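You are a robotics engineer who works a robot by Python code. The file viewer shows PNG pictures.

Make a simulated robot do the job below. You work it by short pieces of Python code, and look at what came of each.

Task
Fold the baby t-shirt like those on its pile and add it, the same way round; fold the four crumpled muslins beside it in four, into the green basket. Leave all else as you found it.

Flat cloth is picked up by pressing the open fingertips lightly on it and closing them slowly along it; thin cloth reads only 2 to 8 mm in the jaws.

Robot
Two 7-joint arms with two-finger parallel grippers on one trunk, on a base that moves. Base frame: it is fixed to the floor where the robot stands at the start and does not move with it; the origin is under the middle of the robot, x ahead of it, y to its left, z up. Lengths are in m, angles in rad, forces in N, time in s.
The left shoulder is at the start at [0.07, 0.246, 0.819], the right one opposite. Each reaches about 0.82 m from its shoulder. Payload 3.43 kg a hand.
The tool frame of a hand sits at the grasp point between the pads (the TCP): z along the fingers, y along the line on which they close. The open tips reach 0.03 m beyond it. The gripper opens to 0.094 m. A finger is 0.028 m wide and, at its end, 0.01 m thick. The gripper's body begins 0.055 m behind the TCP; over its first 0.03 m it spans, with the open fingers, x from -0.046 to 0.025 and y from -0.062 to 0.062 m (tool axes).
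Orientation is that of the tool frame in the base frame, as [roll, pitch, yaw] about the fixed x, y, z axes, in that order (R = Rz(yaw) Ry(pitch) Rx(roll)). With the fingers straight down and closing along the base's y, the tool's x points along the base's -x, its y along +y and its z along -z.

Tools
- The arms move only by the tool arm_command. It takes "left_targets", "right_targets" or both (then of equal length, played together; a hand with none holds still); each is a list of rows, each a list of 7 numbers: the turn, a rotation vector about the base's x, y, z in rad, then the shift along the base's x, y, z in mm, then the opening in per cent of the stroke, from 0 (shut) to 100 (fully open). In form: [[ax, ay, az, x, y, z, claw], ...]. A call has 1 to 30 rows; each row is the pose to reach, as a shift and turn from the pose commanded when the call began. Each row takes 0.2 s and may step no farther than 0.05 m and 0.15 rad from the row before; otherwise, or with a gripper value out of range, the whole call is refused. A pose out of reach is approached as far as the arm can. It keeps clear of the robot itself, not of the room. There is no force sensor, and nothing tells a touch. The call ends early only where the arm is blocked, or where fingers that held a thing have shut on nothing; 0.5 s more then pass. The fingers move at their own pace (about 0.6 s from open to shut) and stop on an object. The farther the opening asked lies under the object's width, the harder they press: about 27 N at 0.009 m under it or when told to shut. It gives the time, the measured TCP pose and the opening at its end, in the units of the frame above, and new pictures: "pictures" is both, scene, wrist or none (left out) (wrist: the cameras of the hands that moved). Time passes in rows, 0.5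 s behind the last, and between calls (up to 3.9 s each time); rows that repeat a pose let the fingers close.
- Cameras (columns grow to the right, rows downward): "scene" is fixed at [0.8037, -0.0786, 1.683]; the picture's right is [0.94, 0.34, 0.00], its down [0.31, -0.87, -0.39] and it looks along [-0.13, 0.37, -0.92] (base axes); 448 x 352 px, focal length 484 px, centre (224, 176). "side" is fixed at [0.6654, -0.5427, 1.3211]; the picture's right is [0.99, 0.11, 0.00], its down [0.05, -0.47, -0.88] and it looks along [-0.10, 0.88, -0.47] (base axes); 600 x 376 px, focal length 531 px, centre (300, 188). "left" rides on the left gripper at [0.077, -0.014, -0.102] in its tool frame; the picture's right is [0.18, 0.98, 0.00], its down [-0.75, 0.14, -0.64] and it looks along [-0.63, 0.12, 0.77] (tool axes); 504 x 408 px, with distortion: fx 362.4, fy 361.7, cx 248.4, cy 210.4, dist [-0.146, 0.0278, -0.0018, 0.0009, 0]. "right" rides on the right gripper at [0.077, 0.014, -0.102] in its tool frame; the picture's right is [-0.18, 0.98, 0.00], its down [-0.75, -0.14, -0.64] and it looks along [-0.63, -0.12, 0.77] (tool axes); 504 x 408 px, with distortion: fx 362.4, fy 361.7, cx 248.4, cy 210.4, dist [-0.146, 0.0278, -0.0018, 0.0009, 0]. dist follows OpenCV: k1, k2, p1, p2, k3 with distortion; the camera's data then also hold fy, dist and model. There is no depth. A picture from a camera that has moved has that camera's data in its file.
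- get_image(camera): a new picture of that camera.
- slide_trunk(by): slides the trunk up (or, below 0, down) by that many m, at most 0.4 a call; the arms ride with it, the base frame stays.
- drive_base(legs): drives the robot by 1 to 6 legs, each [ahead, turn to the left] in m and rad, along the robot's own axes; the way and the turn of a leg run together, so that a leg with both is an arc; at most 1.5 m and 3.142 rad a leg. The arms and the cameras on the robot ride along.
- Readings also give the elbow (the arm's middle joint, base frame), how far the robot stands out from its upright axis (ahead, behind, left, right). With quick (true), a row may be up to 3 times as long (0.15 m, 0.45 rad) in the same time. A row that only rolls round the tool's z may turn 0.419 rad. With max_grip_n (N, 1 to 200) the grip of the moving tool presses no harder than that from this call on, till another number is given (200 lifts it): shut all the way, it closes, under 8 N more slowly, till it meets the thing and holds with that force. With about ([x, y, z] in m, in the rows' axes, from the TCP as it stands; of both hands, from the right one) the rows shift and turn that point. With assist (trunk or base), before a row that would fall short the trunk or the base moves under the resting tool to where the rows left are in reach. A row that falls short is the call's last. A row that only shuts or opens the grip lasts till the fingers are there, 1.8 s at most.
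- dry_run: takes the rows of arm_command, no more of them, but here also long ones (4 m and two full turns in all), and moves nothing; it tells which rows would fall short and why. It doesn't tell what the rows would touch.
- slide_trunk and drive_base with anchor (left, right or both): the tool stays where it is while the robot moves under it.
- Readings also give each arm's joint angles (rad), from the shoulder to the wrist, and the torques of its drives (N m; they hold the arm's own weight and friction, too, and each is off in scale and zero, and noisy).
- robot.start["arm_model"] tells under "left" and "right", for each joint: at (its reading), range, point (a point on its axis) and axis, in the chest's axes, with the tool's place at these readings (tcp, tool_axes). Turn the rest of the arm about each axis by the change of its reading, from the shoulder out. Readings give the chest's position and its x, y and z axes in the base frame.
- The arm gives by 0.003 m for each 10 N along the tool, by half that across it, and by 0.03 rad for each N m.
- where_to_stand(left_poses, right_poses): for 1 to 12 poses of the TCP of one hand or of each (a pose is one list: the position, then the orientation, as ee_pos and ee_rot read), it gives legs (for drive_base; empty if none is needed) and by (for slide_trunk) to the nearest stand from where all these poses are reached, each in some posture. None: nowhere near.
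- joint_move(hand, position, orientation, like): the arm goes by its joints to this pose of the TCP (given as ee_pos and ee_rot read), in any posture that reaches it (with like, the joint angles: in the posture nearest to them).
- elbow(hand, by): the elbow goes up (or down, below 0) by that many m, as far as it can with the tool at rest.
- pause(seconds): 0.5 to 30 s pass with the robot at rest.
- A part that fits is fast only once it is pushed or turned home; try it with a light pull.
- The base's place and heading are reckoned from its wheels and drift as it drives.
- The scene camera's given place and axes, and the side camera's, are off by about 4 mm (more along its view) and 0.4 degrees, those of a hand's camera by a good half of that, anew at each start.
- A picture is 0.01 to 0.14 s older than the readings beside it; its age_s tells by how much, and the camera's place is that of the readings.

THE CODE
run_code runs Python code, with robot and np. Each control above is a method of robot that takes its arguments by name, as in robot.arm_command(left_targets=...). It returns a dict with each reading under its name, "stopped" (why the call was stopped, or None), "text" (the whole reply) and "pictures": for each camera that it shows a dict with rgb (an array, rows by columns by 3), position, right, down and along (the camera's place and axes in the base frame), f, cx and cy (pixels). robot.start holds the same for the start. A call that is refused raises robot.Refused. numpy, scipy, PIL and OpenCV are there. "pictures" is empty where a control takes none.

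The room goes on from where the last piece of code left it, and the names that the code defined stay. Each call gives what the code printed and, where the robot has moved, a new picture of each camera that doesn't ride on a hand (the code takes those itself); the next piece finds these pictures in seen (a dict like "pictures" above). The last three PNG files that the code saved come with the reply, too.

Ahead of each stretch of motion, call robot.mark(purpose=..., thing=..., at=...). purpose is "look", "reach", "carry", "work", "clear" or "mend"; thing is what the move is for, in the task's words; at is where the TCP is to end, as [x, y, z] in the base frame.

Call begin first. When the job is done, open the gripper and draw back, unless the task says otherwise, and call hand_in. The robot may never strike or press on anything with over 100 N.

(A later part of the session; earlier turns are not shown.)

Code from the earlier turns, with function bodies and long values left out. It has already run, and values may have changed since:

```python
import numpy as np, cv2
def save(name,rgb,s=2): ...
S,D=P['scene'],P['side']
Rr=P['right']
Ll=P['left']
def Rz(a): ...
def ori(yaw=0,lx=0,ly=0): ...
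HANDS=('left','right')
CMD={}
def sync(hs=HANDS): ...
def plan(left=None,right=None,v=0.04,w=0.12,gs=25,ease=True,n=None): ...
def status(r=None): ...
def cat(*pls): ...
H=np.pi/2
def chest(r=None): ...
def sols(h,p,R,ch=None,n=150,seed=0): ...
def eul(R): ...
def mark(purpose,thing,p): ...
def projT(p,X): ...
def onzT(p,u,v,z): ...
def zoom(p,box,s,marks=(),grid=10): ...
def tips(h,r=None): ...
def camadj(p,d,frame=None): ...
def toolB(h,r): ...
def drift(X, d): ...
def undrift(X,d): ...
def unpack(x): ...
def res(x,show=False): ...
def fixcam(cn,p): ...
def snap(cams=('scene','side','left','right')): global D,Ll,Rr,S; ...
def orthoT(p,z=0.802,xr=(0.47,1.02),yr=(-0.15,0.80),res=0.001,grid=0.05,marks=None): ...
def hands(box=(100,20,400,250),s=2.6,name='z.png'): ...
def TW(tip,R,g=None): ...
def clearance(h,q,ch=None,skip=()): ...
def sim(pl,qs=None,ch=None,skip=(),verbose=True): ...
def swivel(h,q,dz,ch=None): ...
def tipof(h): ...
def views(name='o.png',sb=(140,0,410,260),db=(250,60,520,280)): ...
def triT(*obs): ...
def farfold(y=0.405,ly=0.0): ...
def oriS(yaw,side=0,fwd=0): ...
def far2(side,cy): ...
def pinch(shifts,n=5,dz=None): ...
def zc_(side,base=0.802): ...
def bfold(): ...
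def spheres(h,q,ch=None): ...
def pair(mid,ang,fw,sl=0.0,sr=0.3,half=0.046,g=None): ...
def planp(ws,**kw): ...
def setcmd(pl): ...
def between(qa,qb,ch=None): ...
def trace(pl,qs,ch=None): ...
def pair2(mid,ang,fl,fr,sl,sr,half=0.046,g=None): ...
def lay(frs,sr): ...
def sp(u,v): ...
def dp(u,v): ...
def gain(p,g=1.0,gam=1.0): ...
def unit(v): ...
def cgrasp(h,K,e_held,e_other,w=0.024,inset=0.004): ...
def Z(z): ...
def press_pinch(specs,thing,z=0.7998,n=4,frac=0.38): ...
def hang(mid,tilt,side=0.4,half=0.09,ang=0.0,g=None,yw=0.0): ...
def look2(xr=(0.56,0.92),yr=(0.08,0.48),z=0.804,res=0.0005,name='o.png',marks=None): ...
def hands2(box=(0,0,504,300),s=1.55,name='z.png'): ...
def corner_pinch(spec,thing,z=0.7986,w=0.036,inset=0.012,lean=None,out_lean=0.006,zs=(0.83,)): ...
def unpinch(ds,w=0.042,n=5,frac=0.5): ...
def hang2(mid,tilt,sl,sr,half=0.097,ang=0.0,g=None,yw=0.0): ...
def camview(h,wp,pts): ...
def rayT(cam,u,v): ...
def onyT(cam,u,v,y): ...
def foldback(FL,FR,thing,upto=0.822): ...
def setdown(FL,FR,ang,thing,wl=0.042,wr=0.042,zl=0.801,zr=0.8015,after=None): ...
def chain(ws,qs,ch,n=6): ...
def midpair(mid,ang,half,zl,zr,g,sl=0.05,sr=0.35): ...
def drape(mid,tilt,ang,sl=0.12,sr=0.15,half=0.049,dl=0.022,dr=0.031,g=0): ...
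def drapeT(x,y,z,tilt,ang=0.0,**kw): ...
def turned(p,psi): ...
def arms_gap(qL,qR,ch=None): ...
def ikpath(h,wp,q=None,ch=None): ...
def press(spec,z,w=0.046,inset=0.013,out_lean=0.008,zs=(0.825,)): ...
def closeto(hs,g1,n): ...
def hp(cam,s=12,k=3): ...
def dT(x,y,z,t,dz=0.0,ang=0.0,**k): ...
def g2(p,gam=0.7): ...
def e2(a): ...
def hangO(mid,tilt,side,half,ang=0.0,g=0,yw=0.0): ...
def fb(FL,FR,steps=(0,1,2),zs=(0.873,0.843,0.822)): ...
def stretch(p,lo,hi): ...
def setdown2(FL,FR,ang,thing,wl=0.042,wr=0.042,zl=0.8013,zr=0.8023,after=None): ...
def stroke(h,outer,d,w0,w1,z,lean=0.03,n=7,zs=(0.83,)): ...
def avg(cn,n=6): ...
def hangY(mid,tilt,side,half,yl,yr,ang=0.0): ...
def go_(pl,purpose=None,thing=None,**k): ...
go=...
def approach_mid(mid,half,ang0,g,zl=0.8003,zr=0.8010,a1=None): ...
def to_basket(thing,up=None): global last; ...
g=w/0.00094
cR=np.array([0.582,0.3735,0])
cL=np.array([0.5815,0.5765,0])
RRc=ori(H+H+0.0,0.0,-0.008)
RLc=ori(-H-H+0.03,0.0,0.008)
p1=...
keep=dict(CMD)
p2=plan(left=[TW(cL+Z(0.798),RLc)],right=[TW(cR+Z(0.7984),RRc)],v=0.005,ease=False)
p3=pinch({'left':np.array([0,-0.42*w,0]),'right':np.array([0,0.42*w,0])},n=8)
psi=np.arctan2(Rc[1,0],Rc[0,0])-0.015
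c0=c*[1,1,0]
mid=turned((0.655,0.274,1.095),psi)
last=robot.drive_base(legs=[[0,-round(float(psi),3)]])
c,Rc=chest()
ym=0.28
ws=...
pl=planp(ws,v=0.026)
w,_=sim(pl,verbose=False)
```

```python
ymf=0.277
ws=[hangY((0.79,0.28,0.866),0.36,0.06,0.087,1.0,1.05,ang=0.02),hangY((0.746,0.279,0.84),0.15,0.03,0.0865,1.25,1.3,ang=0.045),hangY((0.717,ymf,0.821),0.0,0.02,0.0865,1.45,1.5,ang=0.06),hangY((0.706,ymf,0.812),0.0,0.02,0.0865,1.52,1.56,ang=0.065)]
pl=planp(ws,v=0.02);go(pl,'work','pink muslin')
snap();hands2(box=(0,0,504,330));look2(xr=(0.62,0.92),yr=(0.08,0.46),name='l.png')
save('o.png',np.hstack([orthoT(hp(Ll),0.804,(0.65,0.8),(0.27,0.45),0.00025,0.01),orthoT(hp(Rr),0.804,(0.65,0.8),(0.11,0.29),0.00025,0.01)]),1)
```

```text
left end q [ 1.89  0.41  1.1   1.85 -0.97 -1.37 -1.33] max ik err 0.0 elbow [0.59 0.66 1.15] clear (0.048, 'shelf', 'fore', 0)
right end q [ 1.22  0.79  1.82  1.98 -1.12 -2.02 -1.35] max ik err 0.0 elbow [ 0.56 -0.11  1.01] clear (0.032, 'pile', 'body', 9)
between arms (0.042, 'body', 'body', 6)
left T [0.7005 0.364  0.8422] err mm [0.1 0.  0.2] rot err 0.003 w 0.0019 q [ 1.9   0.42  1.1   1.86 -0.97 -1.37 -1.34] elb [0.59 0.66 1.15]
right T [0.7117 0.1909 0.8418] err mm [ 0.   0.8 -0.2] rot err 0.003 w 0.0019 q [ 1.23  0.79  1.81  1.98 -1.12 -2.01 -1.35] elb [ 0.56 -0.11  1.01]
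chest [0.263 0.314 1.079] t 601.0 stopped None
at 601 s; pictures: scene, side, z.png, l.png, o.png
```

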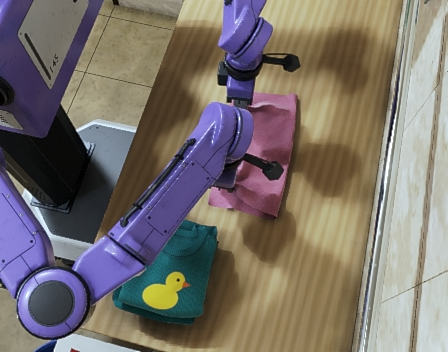

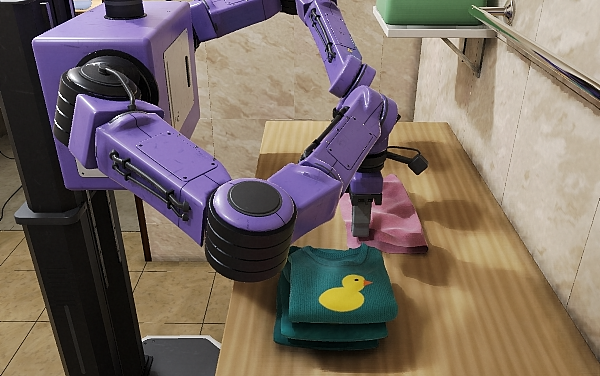

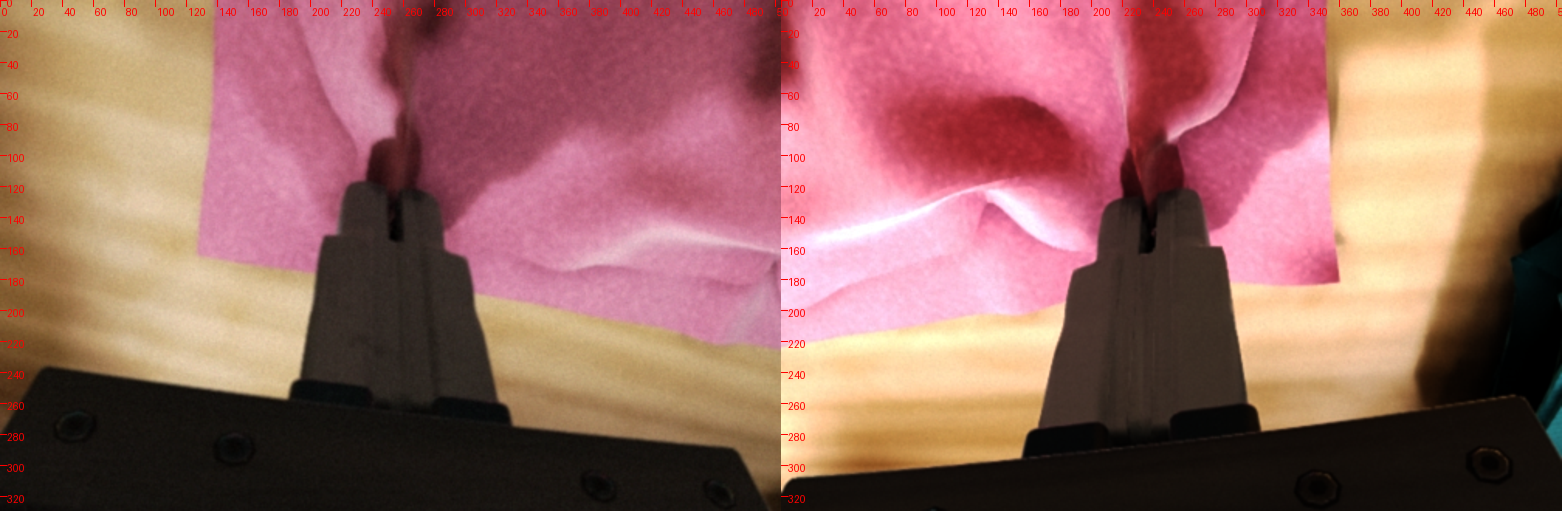

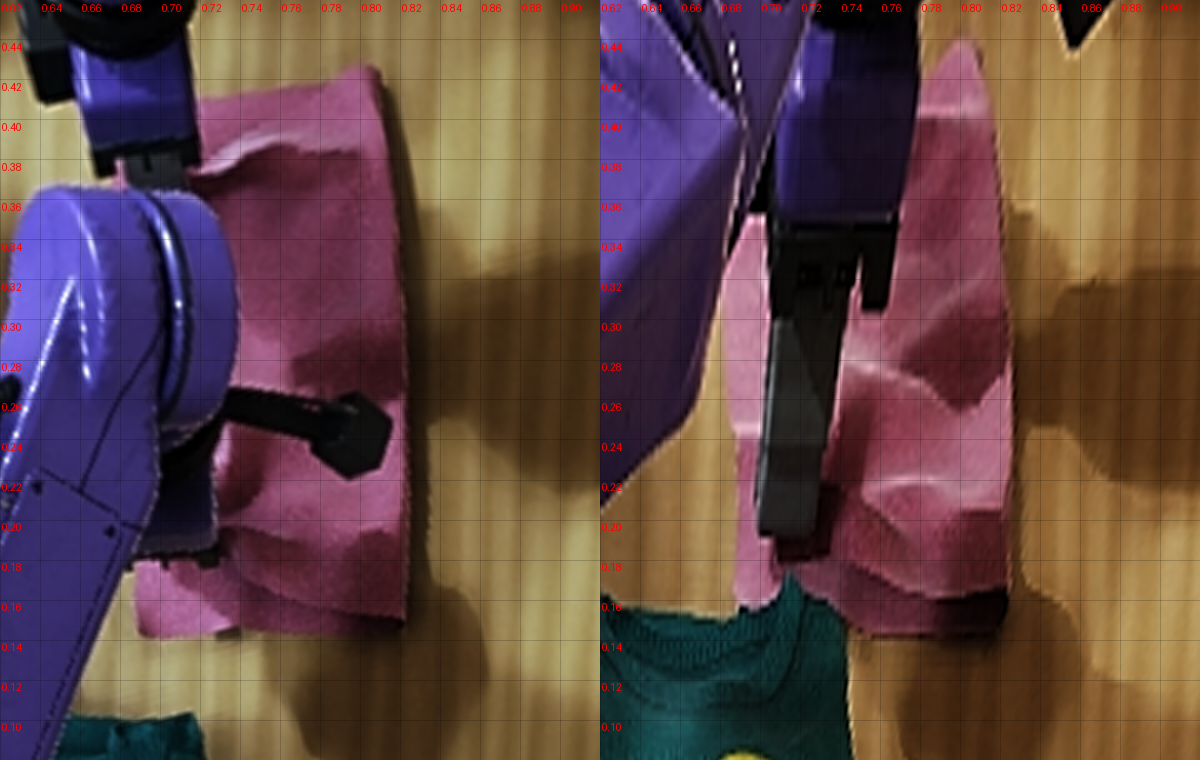

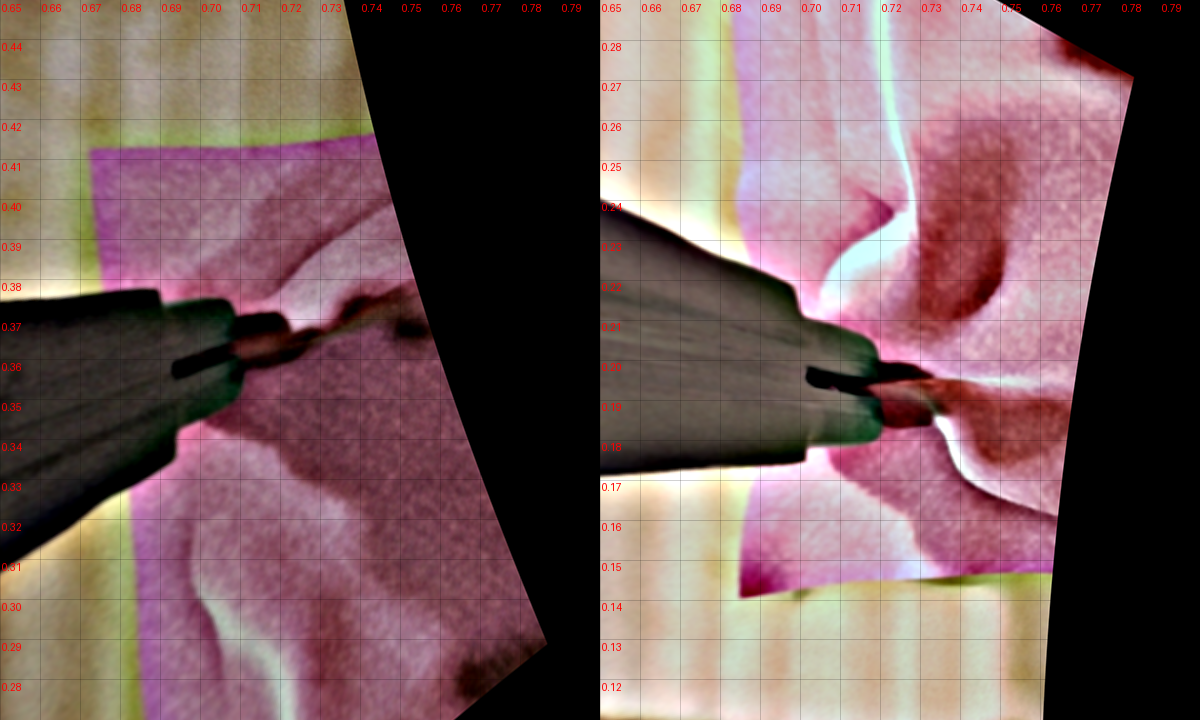

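```python
ws=[hangY((0.7035,0.2765,0.8135),0.0,0.02,0.092,1.52,1.56,ang=0.06)]
go(planp(ws,v=0.005),'work','pink muslin')
snap();hands2(box=(0,0,504,330))
save('o.png',np.hstack([orthoT(hp(Ll),0.804,(0.65,0.8),(0.27,0.45),0.00025,0.01),orthoT(hp(Rr),0.804,(0.65,0.8),(0.11,0.29),0.00025,0.01)]),1)
```

```text
left end q [ 1.9   0.43  1.1   1.87 -0.97 -1.37 -1.34] max ik err 0.0 elbow [0.59 0.67 1.16] clear (0.063, 'shelf', 'fore', 0)
right end q [ 1.23  0.81  1.81  2.   -1.11 -2.01 -1.35] max ik err 0.0 elbow [ 0.55 -0.12  1.01] clear (0.027, 'pile', 'body', 1)
between arms (0.052, 'body', 'body', 0)
left T [0.6977 0.3688 0.8432] err mm [-0.2 -0.1 -0.3] rot err 0.005 w 0.0019 q [ 1.9   0.43  1.1   1.88 -0.97 -1.36 -1.34] elb [0.59 0.67 1.16]
right T [0.7092 0.1845 0.8436] err mm [0.1 0.4 0.1] rot err 0.002 w 0.0019 q [ 1.23  0.81  1.81  2.   -1.11 -2.   -1.35] elb [ 0.55 -0.12  1.01]
chest [0.263 0.314 1.079] t 601.8 stopped None
at 602 s; pictures: scene, side, z.png, o.png
```

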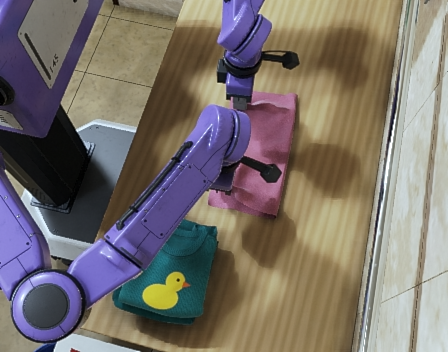

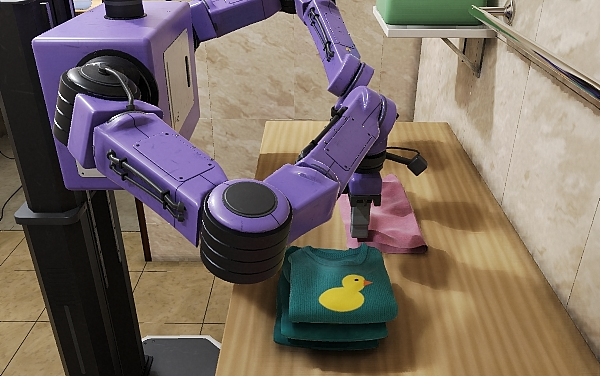

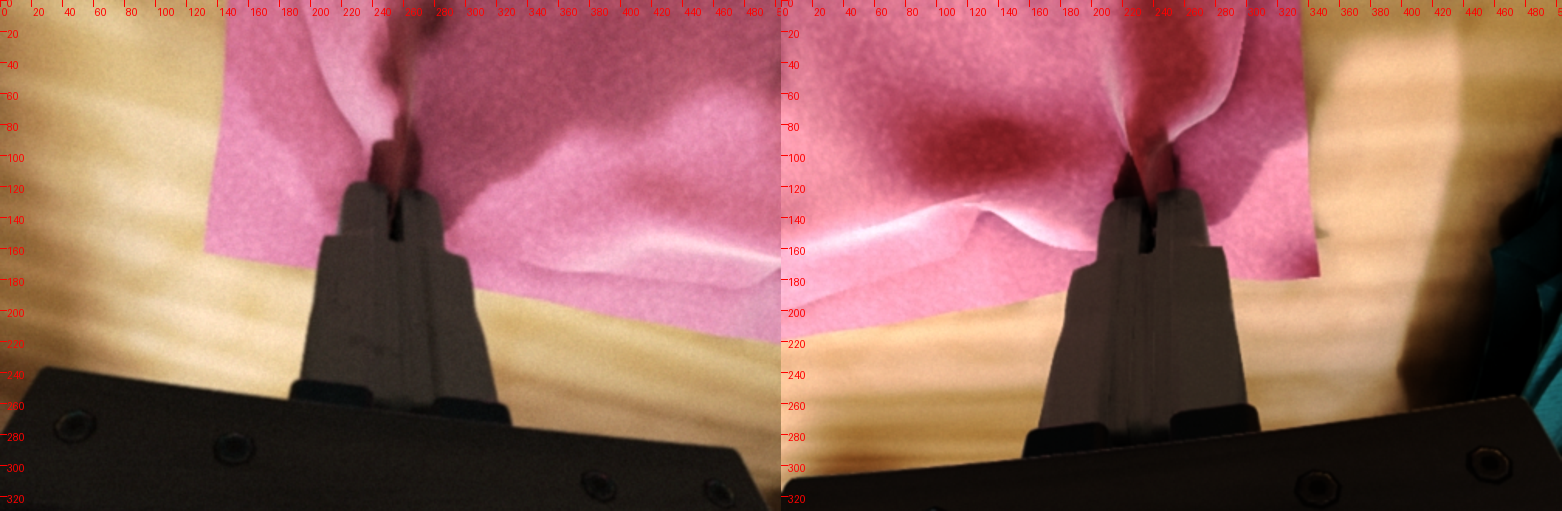

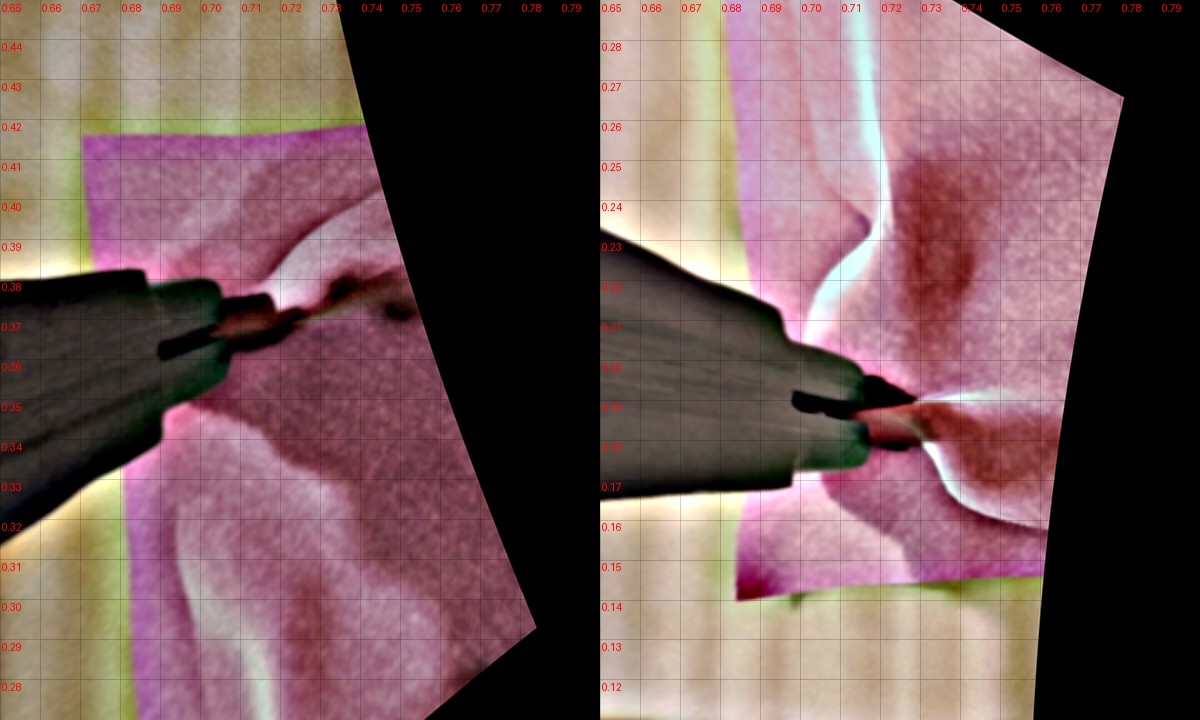

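```python
OFF=dict(l=0.79,r=0.79)
FL=(0.698,0.3685);FR=(0.709,0.186)
aft=([TW((0.735,0.375,0.875),ori(-H-0.95,0.08,-0.05),50)],[TW((0.705,0.19,0.875),ori(H+0.8,0.08,0.05),50)])
setdown2(FL,FR,0.06,'pink muslin',wl=0.042,wr=0.042,zl=0.8013,zr=0.8016,after=aft)
snap();hands2(box=(0,0,504,330));look2(xr=(0.62,0.92),yr=(0.08,0.46),name='l.png')
La=avg('left',3);Ra=avg('right',3)
save('o.png',np.hstack([orthoT(hp(La),0.804,(0.65,0.85),(0.24,0.44),0.00025,0.02),orthoT(hp(Ra),0.804,(0.65,0.85),(0.11,0.31),0.00025,0.02)]),1)
```

```text
left end q [ 2.07  0.45  1.07  1.83 -0.86 -1.35 -0.94] max ik err 0.0002 elbow [0.57 0.67 1.2 ] clear (0.054, 'shelf', 'fore', 15)
right end q [ 1.45  0.86  1.74  2.09 -1.02 -1.96 -0.49] max ik err 0.0002 elbow [ 0.55 -0.13  1.06] clear (0.007, 'pile', 'body', 6)
between arms (0.053, 'body', 'body', 1)
left T [0.7332 0.3767 0.905 ] err mm [0.6 0.2 0.1] rot err 0.002 w 0.0451 q [ 2.08  0.44  1.07  1.83 -0.86 -1.35 -0.95] elb [0.57 0.67 1.2 ]
right T [0.7021 0.1893 0.9053] err mm [-0.5  0.8  0.4] rot err 0.002 w 0.048 q [ 1.46  0.86  1.74  2.1  -1.02 -1.96 -0.49] elb [ 0.55 -0.13  1.06]
chest [0.263 0.314 1.079] t 605.4 stopped None
at 605 s; pictures: scene, side, z.png, l.png, o.png
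```

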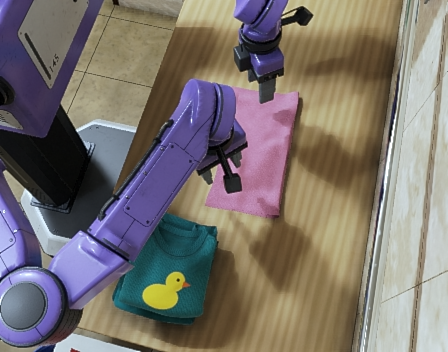

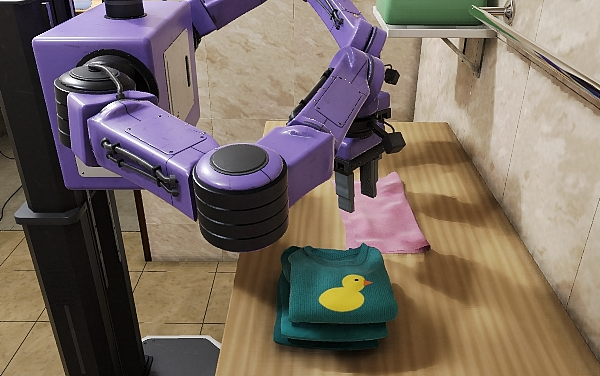

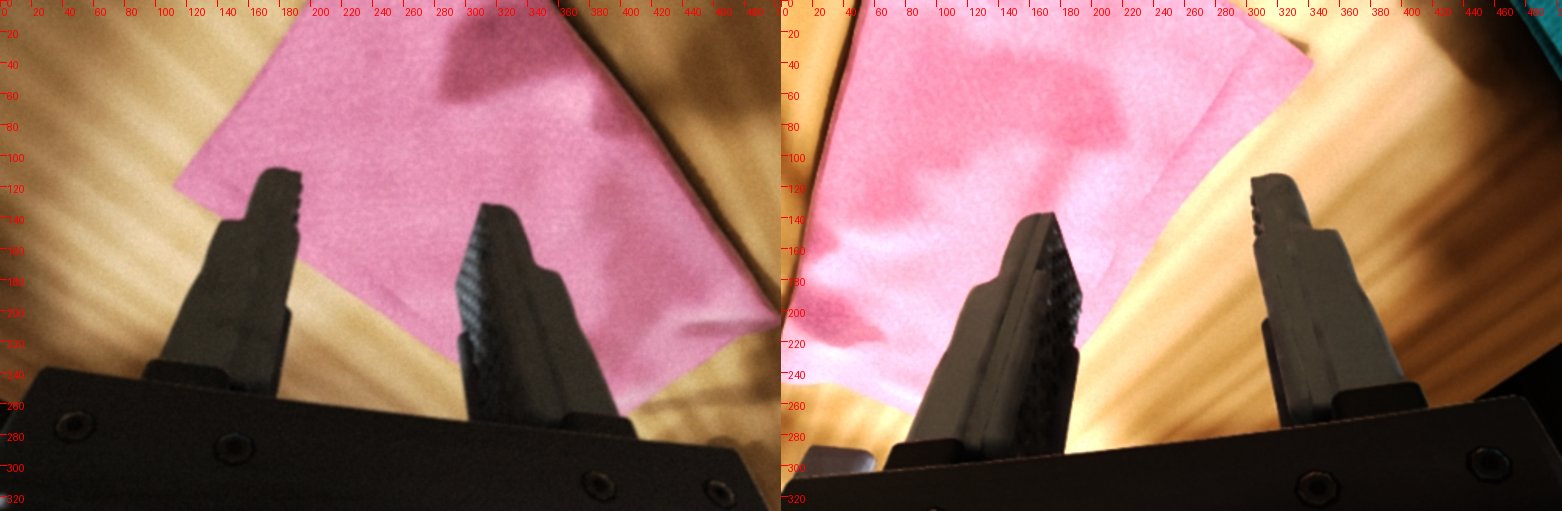

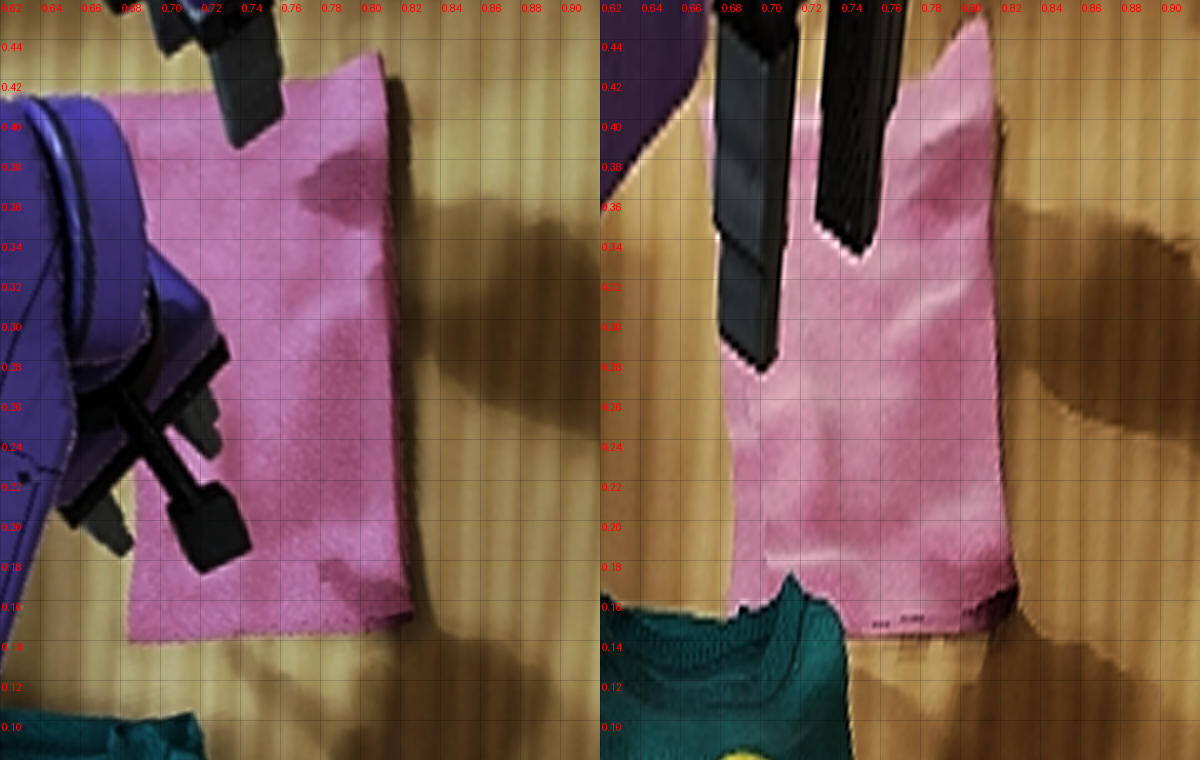

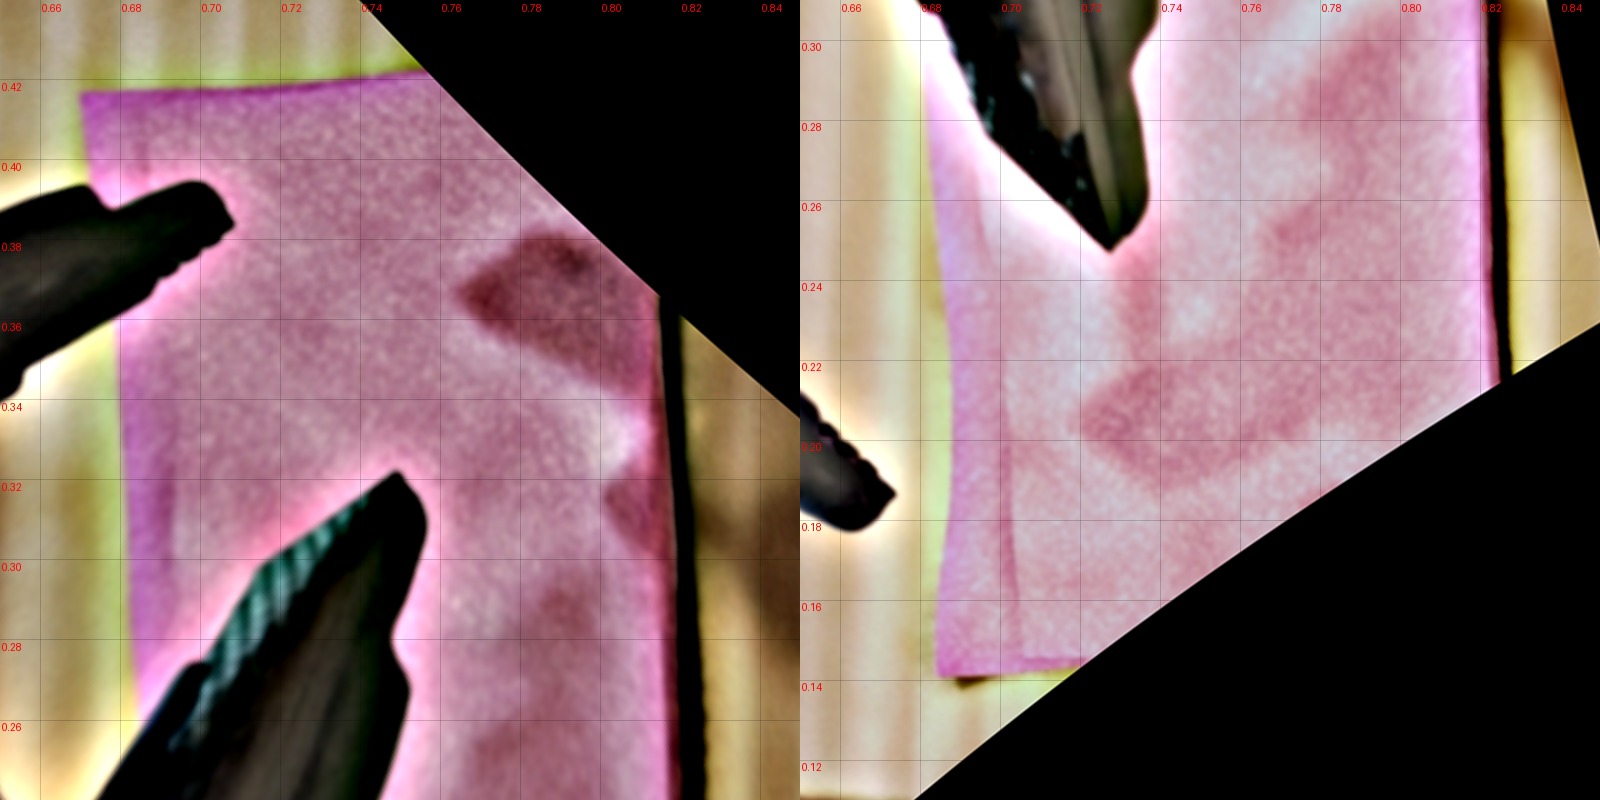

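```python
mid=(0.7532,0.2835);half=0.0542;ang0=-H+0.06;g=0.05/0.00094
m=np.array([mid[0],mid[1],0]);SR=0.16
a1=(TW(m+[0.022,0.05,0.86],ori(-H-1.2,0.08,0),g),TW(m+[-0.085,-0.065,0.865],ori(1.0,0.15,0.1),g))
a2=midpair(mid,ang0,half+0.003,0.835,0.835,g,sl=0.08,sr=SR+0.01);a3=midpair(mid,ang0,half,0.812,0.812,g,sl=0.08,sr=SR)
p1=planp([a1,a2,a3],v=0.025,w=0.13);keep=dict(CMD);setcmd(p1)
p2=planp([midpair(mid,ang0,half,0.8003,0.8012,g,sl=0.08,sr=SR)],v=0.005,ease=False);CMD.update(keep)
w,_=sim(cat(p1,p2))
if w>0.02:
    go(cat(p1,p2),'reach','pink muslin')
    snap();La=avg('left',3);Ra=avg('right',3)
    save('z.png',np.hstack([zoom(gain(La,1.2,1.3),(60,0,440,300),2.3,grid=20),zoom(Ra,(60,0,440,300),2.3,grid=20)]),1)
    save('o.png',np.hstack([orthoT(hp(Ra),0.803,(0.66,0.76),(0.22,0.35),0.00018,0.01),orthoT(hp(La),0.803,(0.76,0.86),(0.22,0.35),0.00018,0.01)]),1)
```

```text
left end q [ 1.68 -0.01  1.19  1.04 -0.73 -1.61 -1.65] max ik err 0.0002 elbow [0.62 0.54 1.1 ] clear (0.033, 'shelf', 'fore', 16)
right end q [ 1.59  0.54  1.38  1.99 -1.3  -1.65  1.95] max ik err 0.0002 elbow [ 0.61 -0.05  1.08] clear (0.076, 'pile', 'body', 0)
between arms (0.021, 'box', 'box', 23)
left end q [ 1.68 -0.01  1.19  1.04 -0.73 -1.61 -1.65] max ik err 0.0002 elbow [0.62 0.54 1.1 ] clear (0.033, 'shelf', 'fore', 16)
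right end q [ 1.59  0.54  1.38  1.99 -1.3  -1.65  1.95] max ik err 0.0002 elbow [ 0.61 -0.05  1.08] clear (0.076, 'pile', 'body', 0)
between arms (0.021, 'box', 'box', 23)
left T [0.8093 0.2875 0.8317] err mm [-0.4  0.7  1.5] rot err 0.004 w 0.0483 q [ 1.68 -0.01  1.19  1.04 -0.73 -1.6  -1.66] elb [0.62 0.54 1.1 ]
right T [0.6943 0.2803 0.8336] err mm [0.  0.3 2.8] rot err 0.003 w 0.048 q [ 1.58  0.54  1.4   1.99 -1.3  -1.66  1.95] elb [ 0.61 -0.05  1.08]
chest [0.262 0.314 1.08 ] t 610.8 stopped None
at 611 s; pictures: scene, side, z.png, o.png
```

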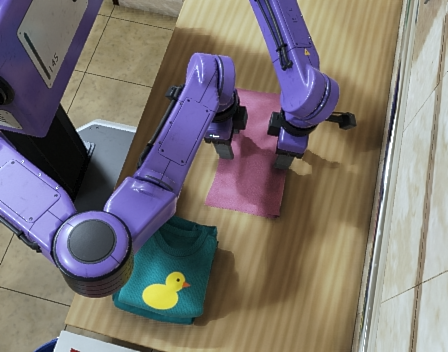

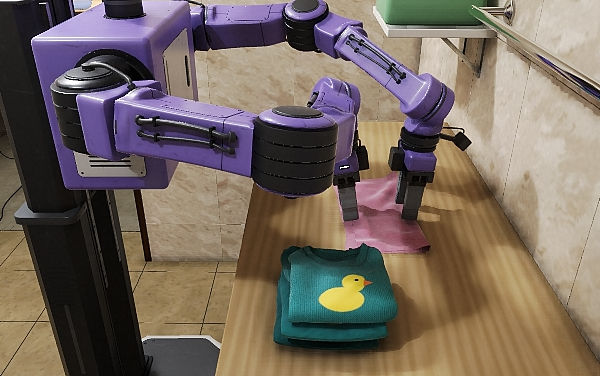

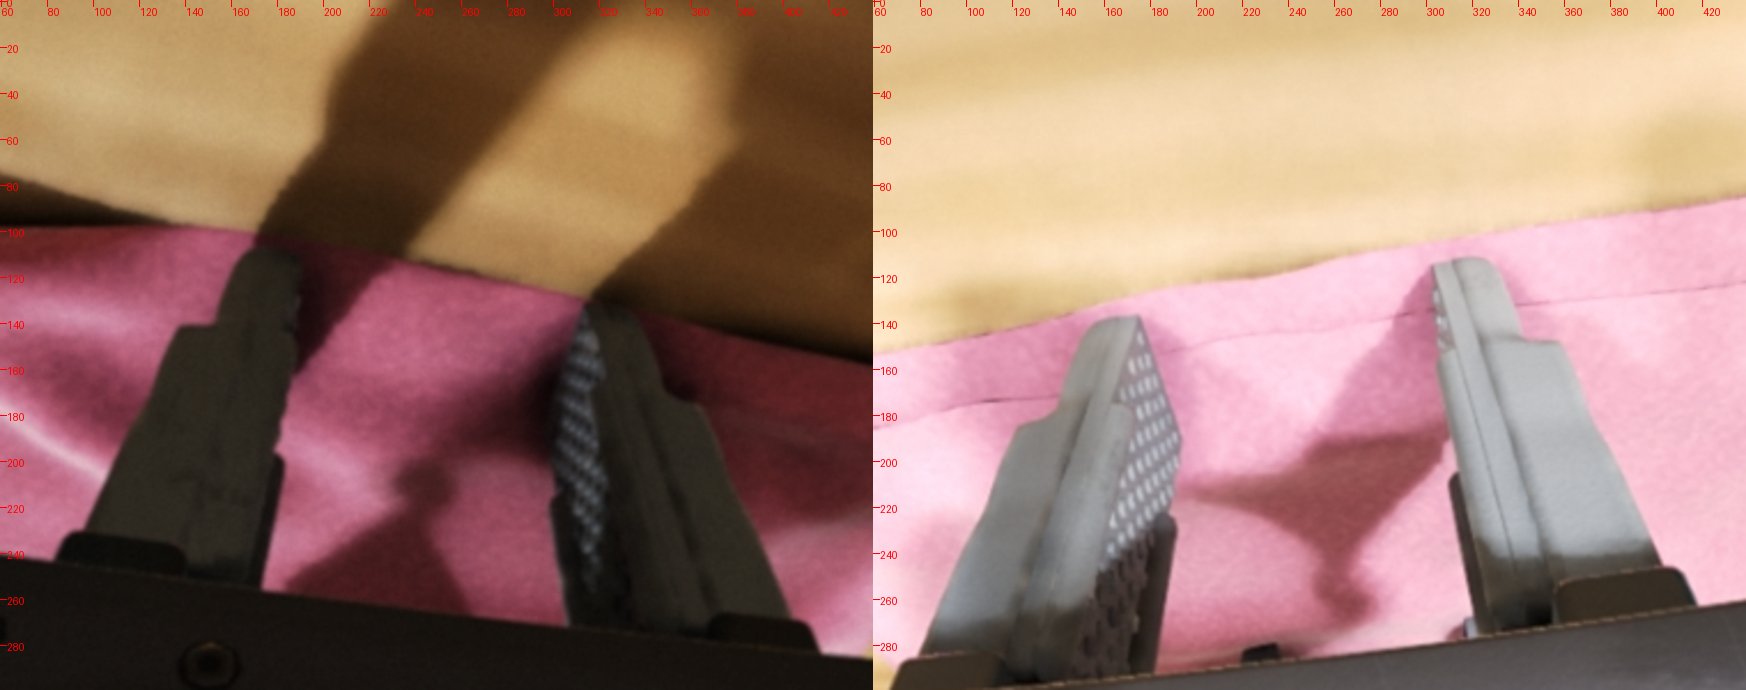

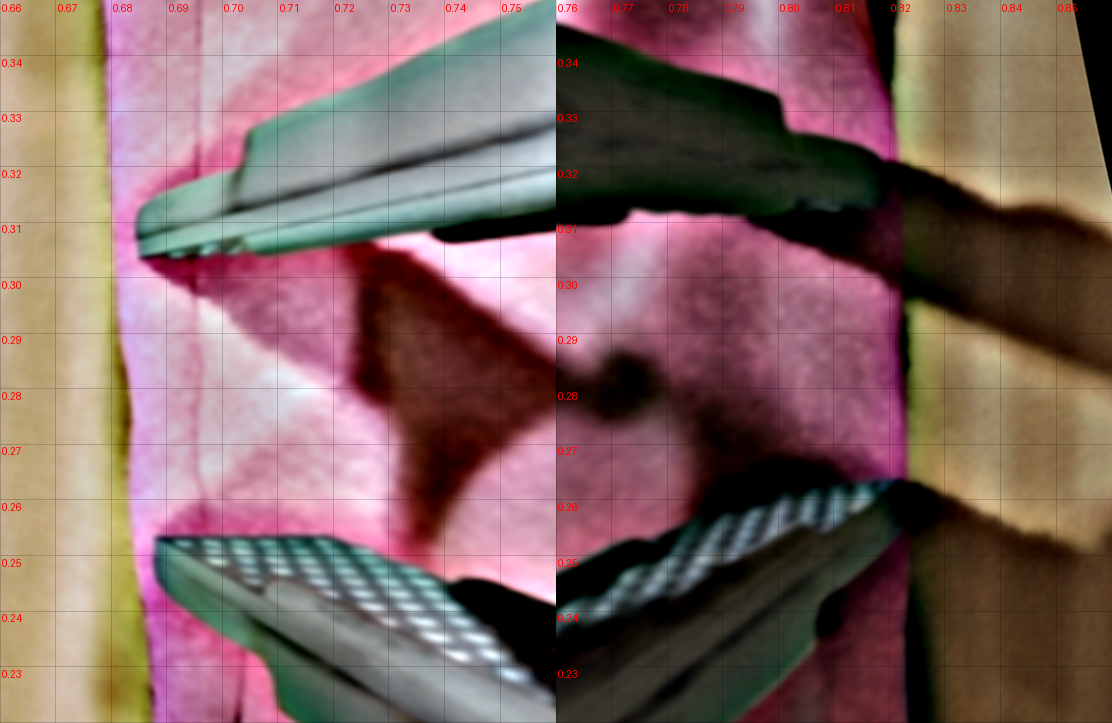

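```python
go(closeto(HANDS,0,8),'reach','pink muslin')
snap()
save('z.png',np.hstack([zoom(gain(Ll,1.3,1.5),(120,40,380,240),3.4,grid=20),zoom(Rr,(120,40,380,240),3.4,grid=20)]),1)
save('o.png',zoom(D,(310,160,460,280),7,grid=0),1)
```

```text
left end q [ 1.68 -0.01  1.19  1.03 -0.72 -1.6  -1.66] max ik err 0.0 elbow [0.62 0.54 1.1 ] clear (0.034, 'shelf', 'fore', 0)
right end q [ 1.57  0.54  1.39  1.99 -1.3  -1.66  1.95] max ik err 0.0 elbow [ 0.6  -0.05  1.07] clear (0.079, 'table', 'body', 0)
between arms (0.021, 'box', 'box', 7)
left T [0.8092 0.2873 0.8317] err mm [-0.5  0.4  1.5] rot err 0.003 w 0.0029 q [ 1.69 -0.01  1.18  1.04 -0.72 -1.6  -1.66] elb [0.62 0.54 1.1 ]
right T [0.6939 0.2807 0.8335] err mm [-0.4  0.7  2.7] rot err 0.002 w 0.0099 q [ 1.58  0.54  1.4   1.99 -1.3  -1.66  1.95] elb [ 0.61 -0.05  1.08]
chest [0.262 0.314 1.079] t 613.9 stopped None
at 614 s; pictures: scene, side, z.png, o.png
```

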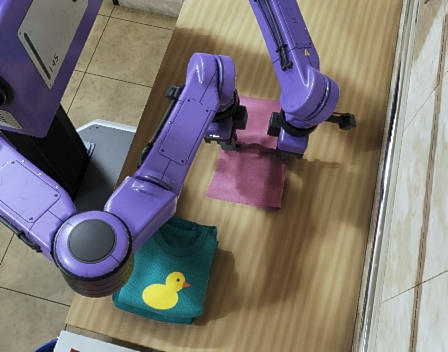

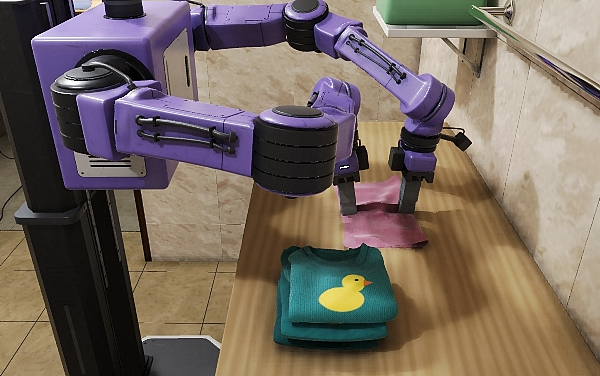

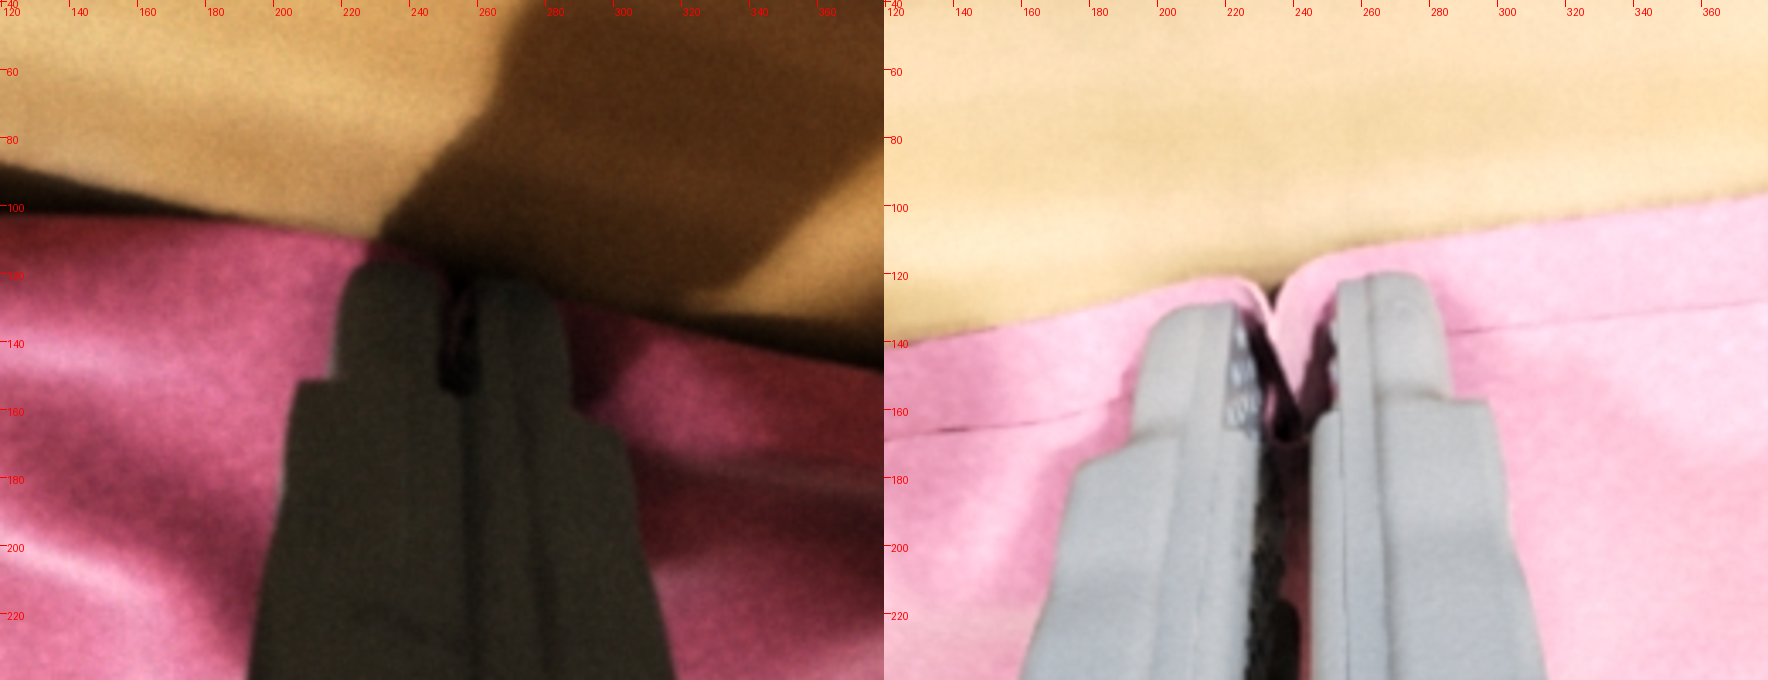

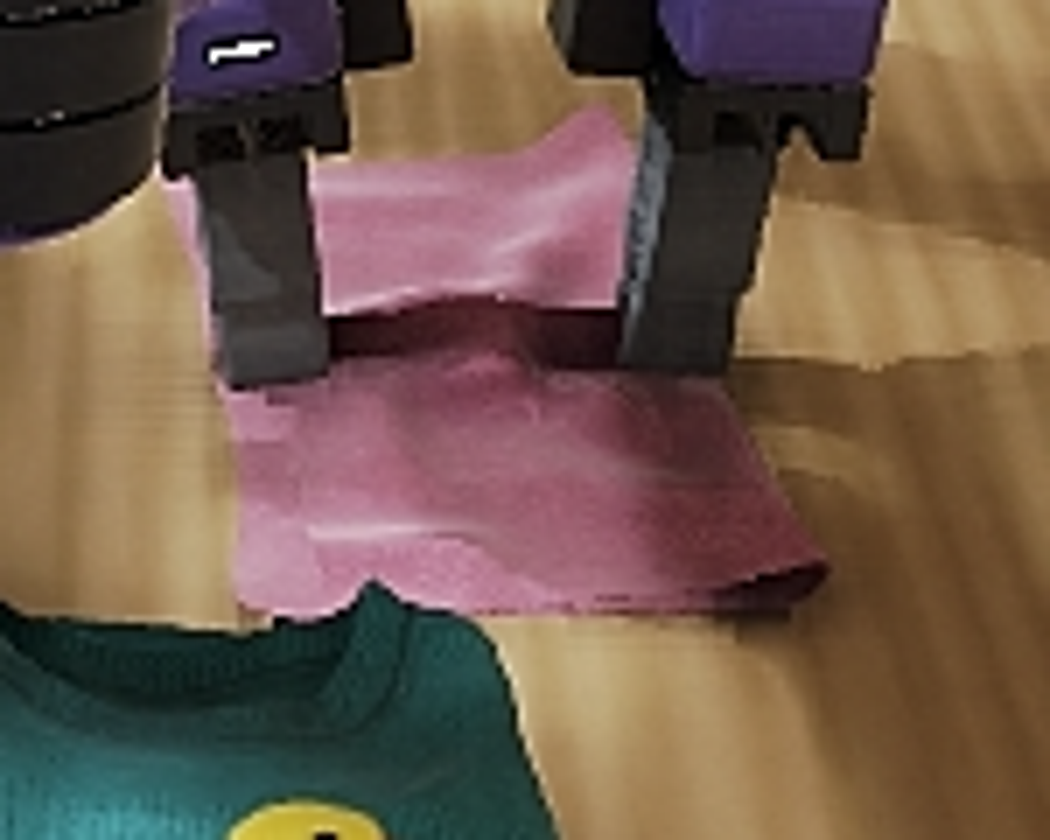

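```python
pl=planp([midpair(mid,ang0,half,0.807,0.808,0,sl=0.08,sr=SR)],v=0.004,ease=False)
go(pl,'work','pink muslin')
snap()
save('z.png',np.hstack([zoom(gain(Ll,1.3,1.5),(120,40,380,240),3.4,grid=20),zoom(Rr,(120,40,380,240),3.4,grid=20)]),1)
```

```text
left end q [ 1.69 -0.01  1.19  1.04 -0.71 -1.61 -1.66] max ik err 0.0 elbow [0.62 0.54 1.1 ] clear (0.034, 'shelf', 'fore', 0)
right end q [ 1.59  0.54  1.4   1.99 -1.28 -1.67  1.95] max ik err 0.0 elbow [ 0.6  -0.05  1.08] clear (0.083, 'table', 'body', 0)
between arms (0.021, 'box', 'box', 1)
left T [0.8094 0.2873 0.8372] err mm [-0.3  0.4  0.3] rot err 0.001 w 0.0026 q [ 1.7  -0.01  1.18  1.05 -0.71 -1.61 -1.66] elb [0.62 0.54 1.1 ]
right T [0.6938 0.2806 0.8377] err mm [-0.6  0.7  0.1] rot err 0.003 w 0.0099 q [ 1.59  0.54  1.4   2.   -1.28 -1.66  1.95] elb [ 0.61 -0.05  1.08]
chest [0.263 0.314 1.079] t 614.8 stopped None
at 615 s; pictures: scene, side, z.png
```

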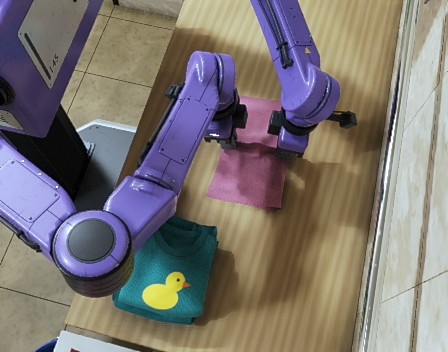

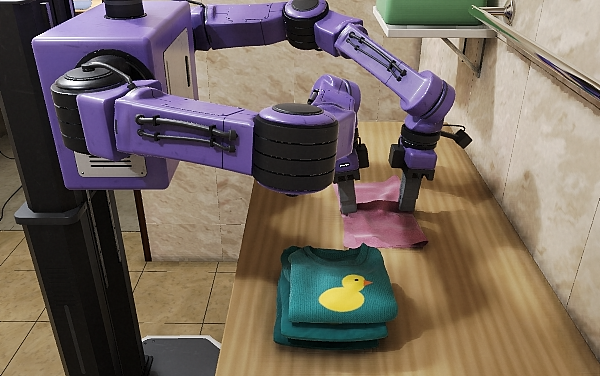

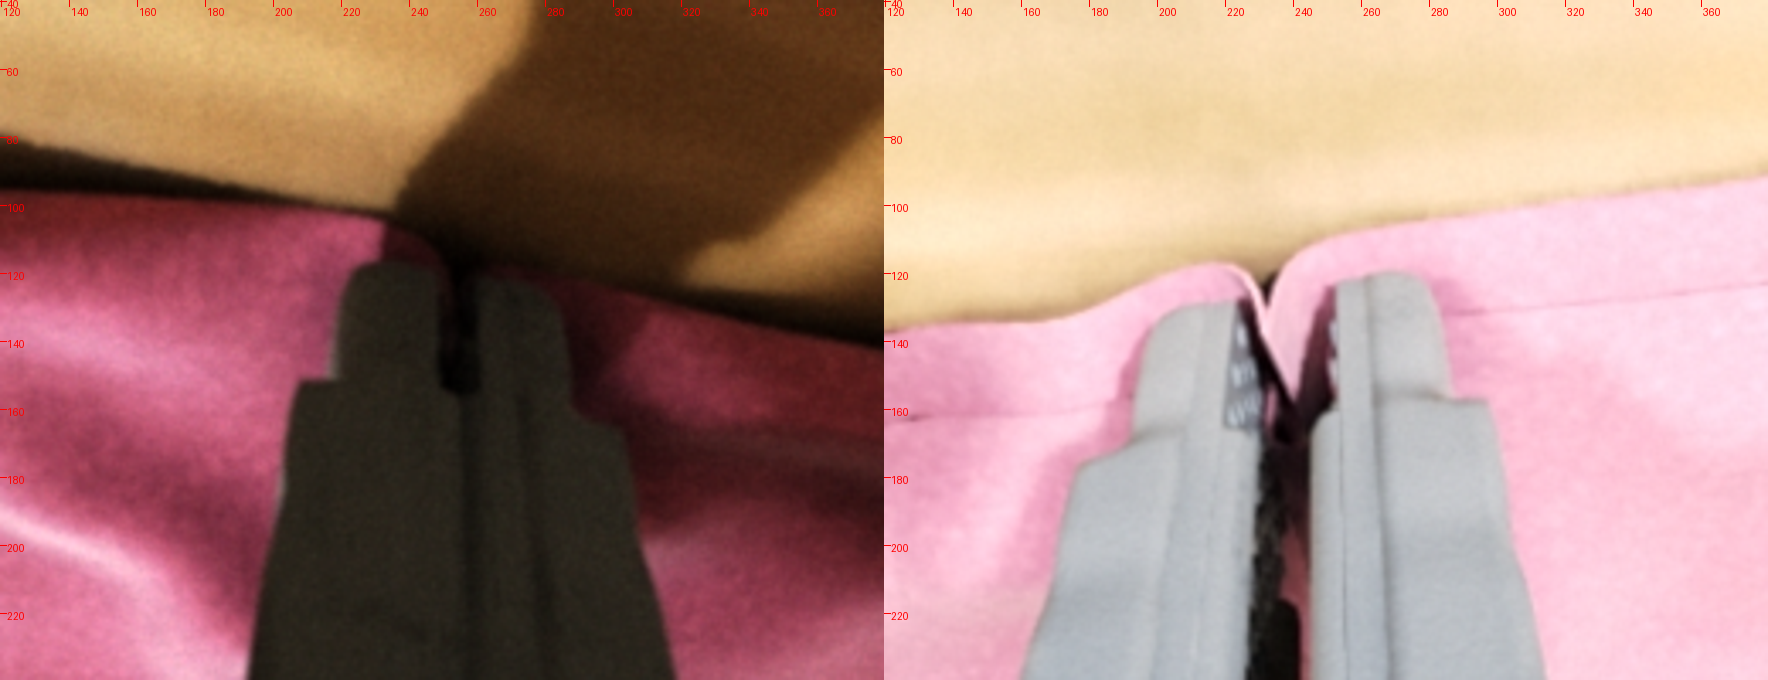

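```python
kw=dict(sl=0.08,sr=0.14,half=0.0565,dl=0.024,dr=0.024)
ws=[drape((0.753,0.2835,0.85),0,ang0,**kw),drape((0.752,0.284,0.895),0,ang0,**kw),drape((0.742,0.29,0.975),0.02,-1.46,**kw),drape((0.727,0.312,1.03),0.2,-0.92,**kw),drape((0.712,0.335,1.075),0.4,-0.41,**kw)]
pl=planp(ws,v=0.022);go(pl,'work','pink muslin')
snap();views('o.png',sb=(140,0,410,260),db=(220,0,490,250));hands2(box=(0,0,504,330))
```

```text
left end q [ 2.46  0.63  1.11  1.92 -0.7  -1.32 -0.51] max ik err 0.0 elbow [0.49 0.71 1.27] clear (0.02, 'basket', 'cam', 15)
right end q [ 1.9   0.5   1.79  2.   -0.76 -2.26  1.13] max ik err 0.0 elbow [ 0.59 -0.04  1.17] clear (0.101, 'table', 'body', 0)
between arms (0.015, 'box', 'box', 9)
left T [0.7326 0.3885 1.0802] err mm [ 0.1  0.3 -0.3] rot err 0.004 w 0.0026 q [ 2.46  0.63  1.13  1.92 -0.7  -1.33 -0.49] elb [0.49 0.72 1.26]
right T [0.6876 0.2839 1.0808] err mm [0.6 0.5 0.3] rot err 0.003 w 0.007 q [ 1.92  0.5   1.78  2.   -0.75 -2.25  1.13] elb [ 0.59 -0.04  1.18]
chest [0.263 0.314 1.079] t 619.0 stopped None
at 619 s; pictures: scene, side, o.png, z.png
```

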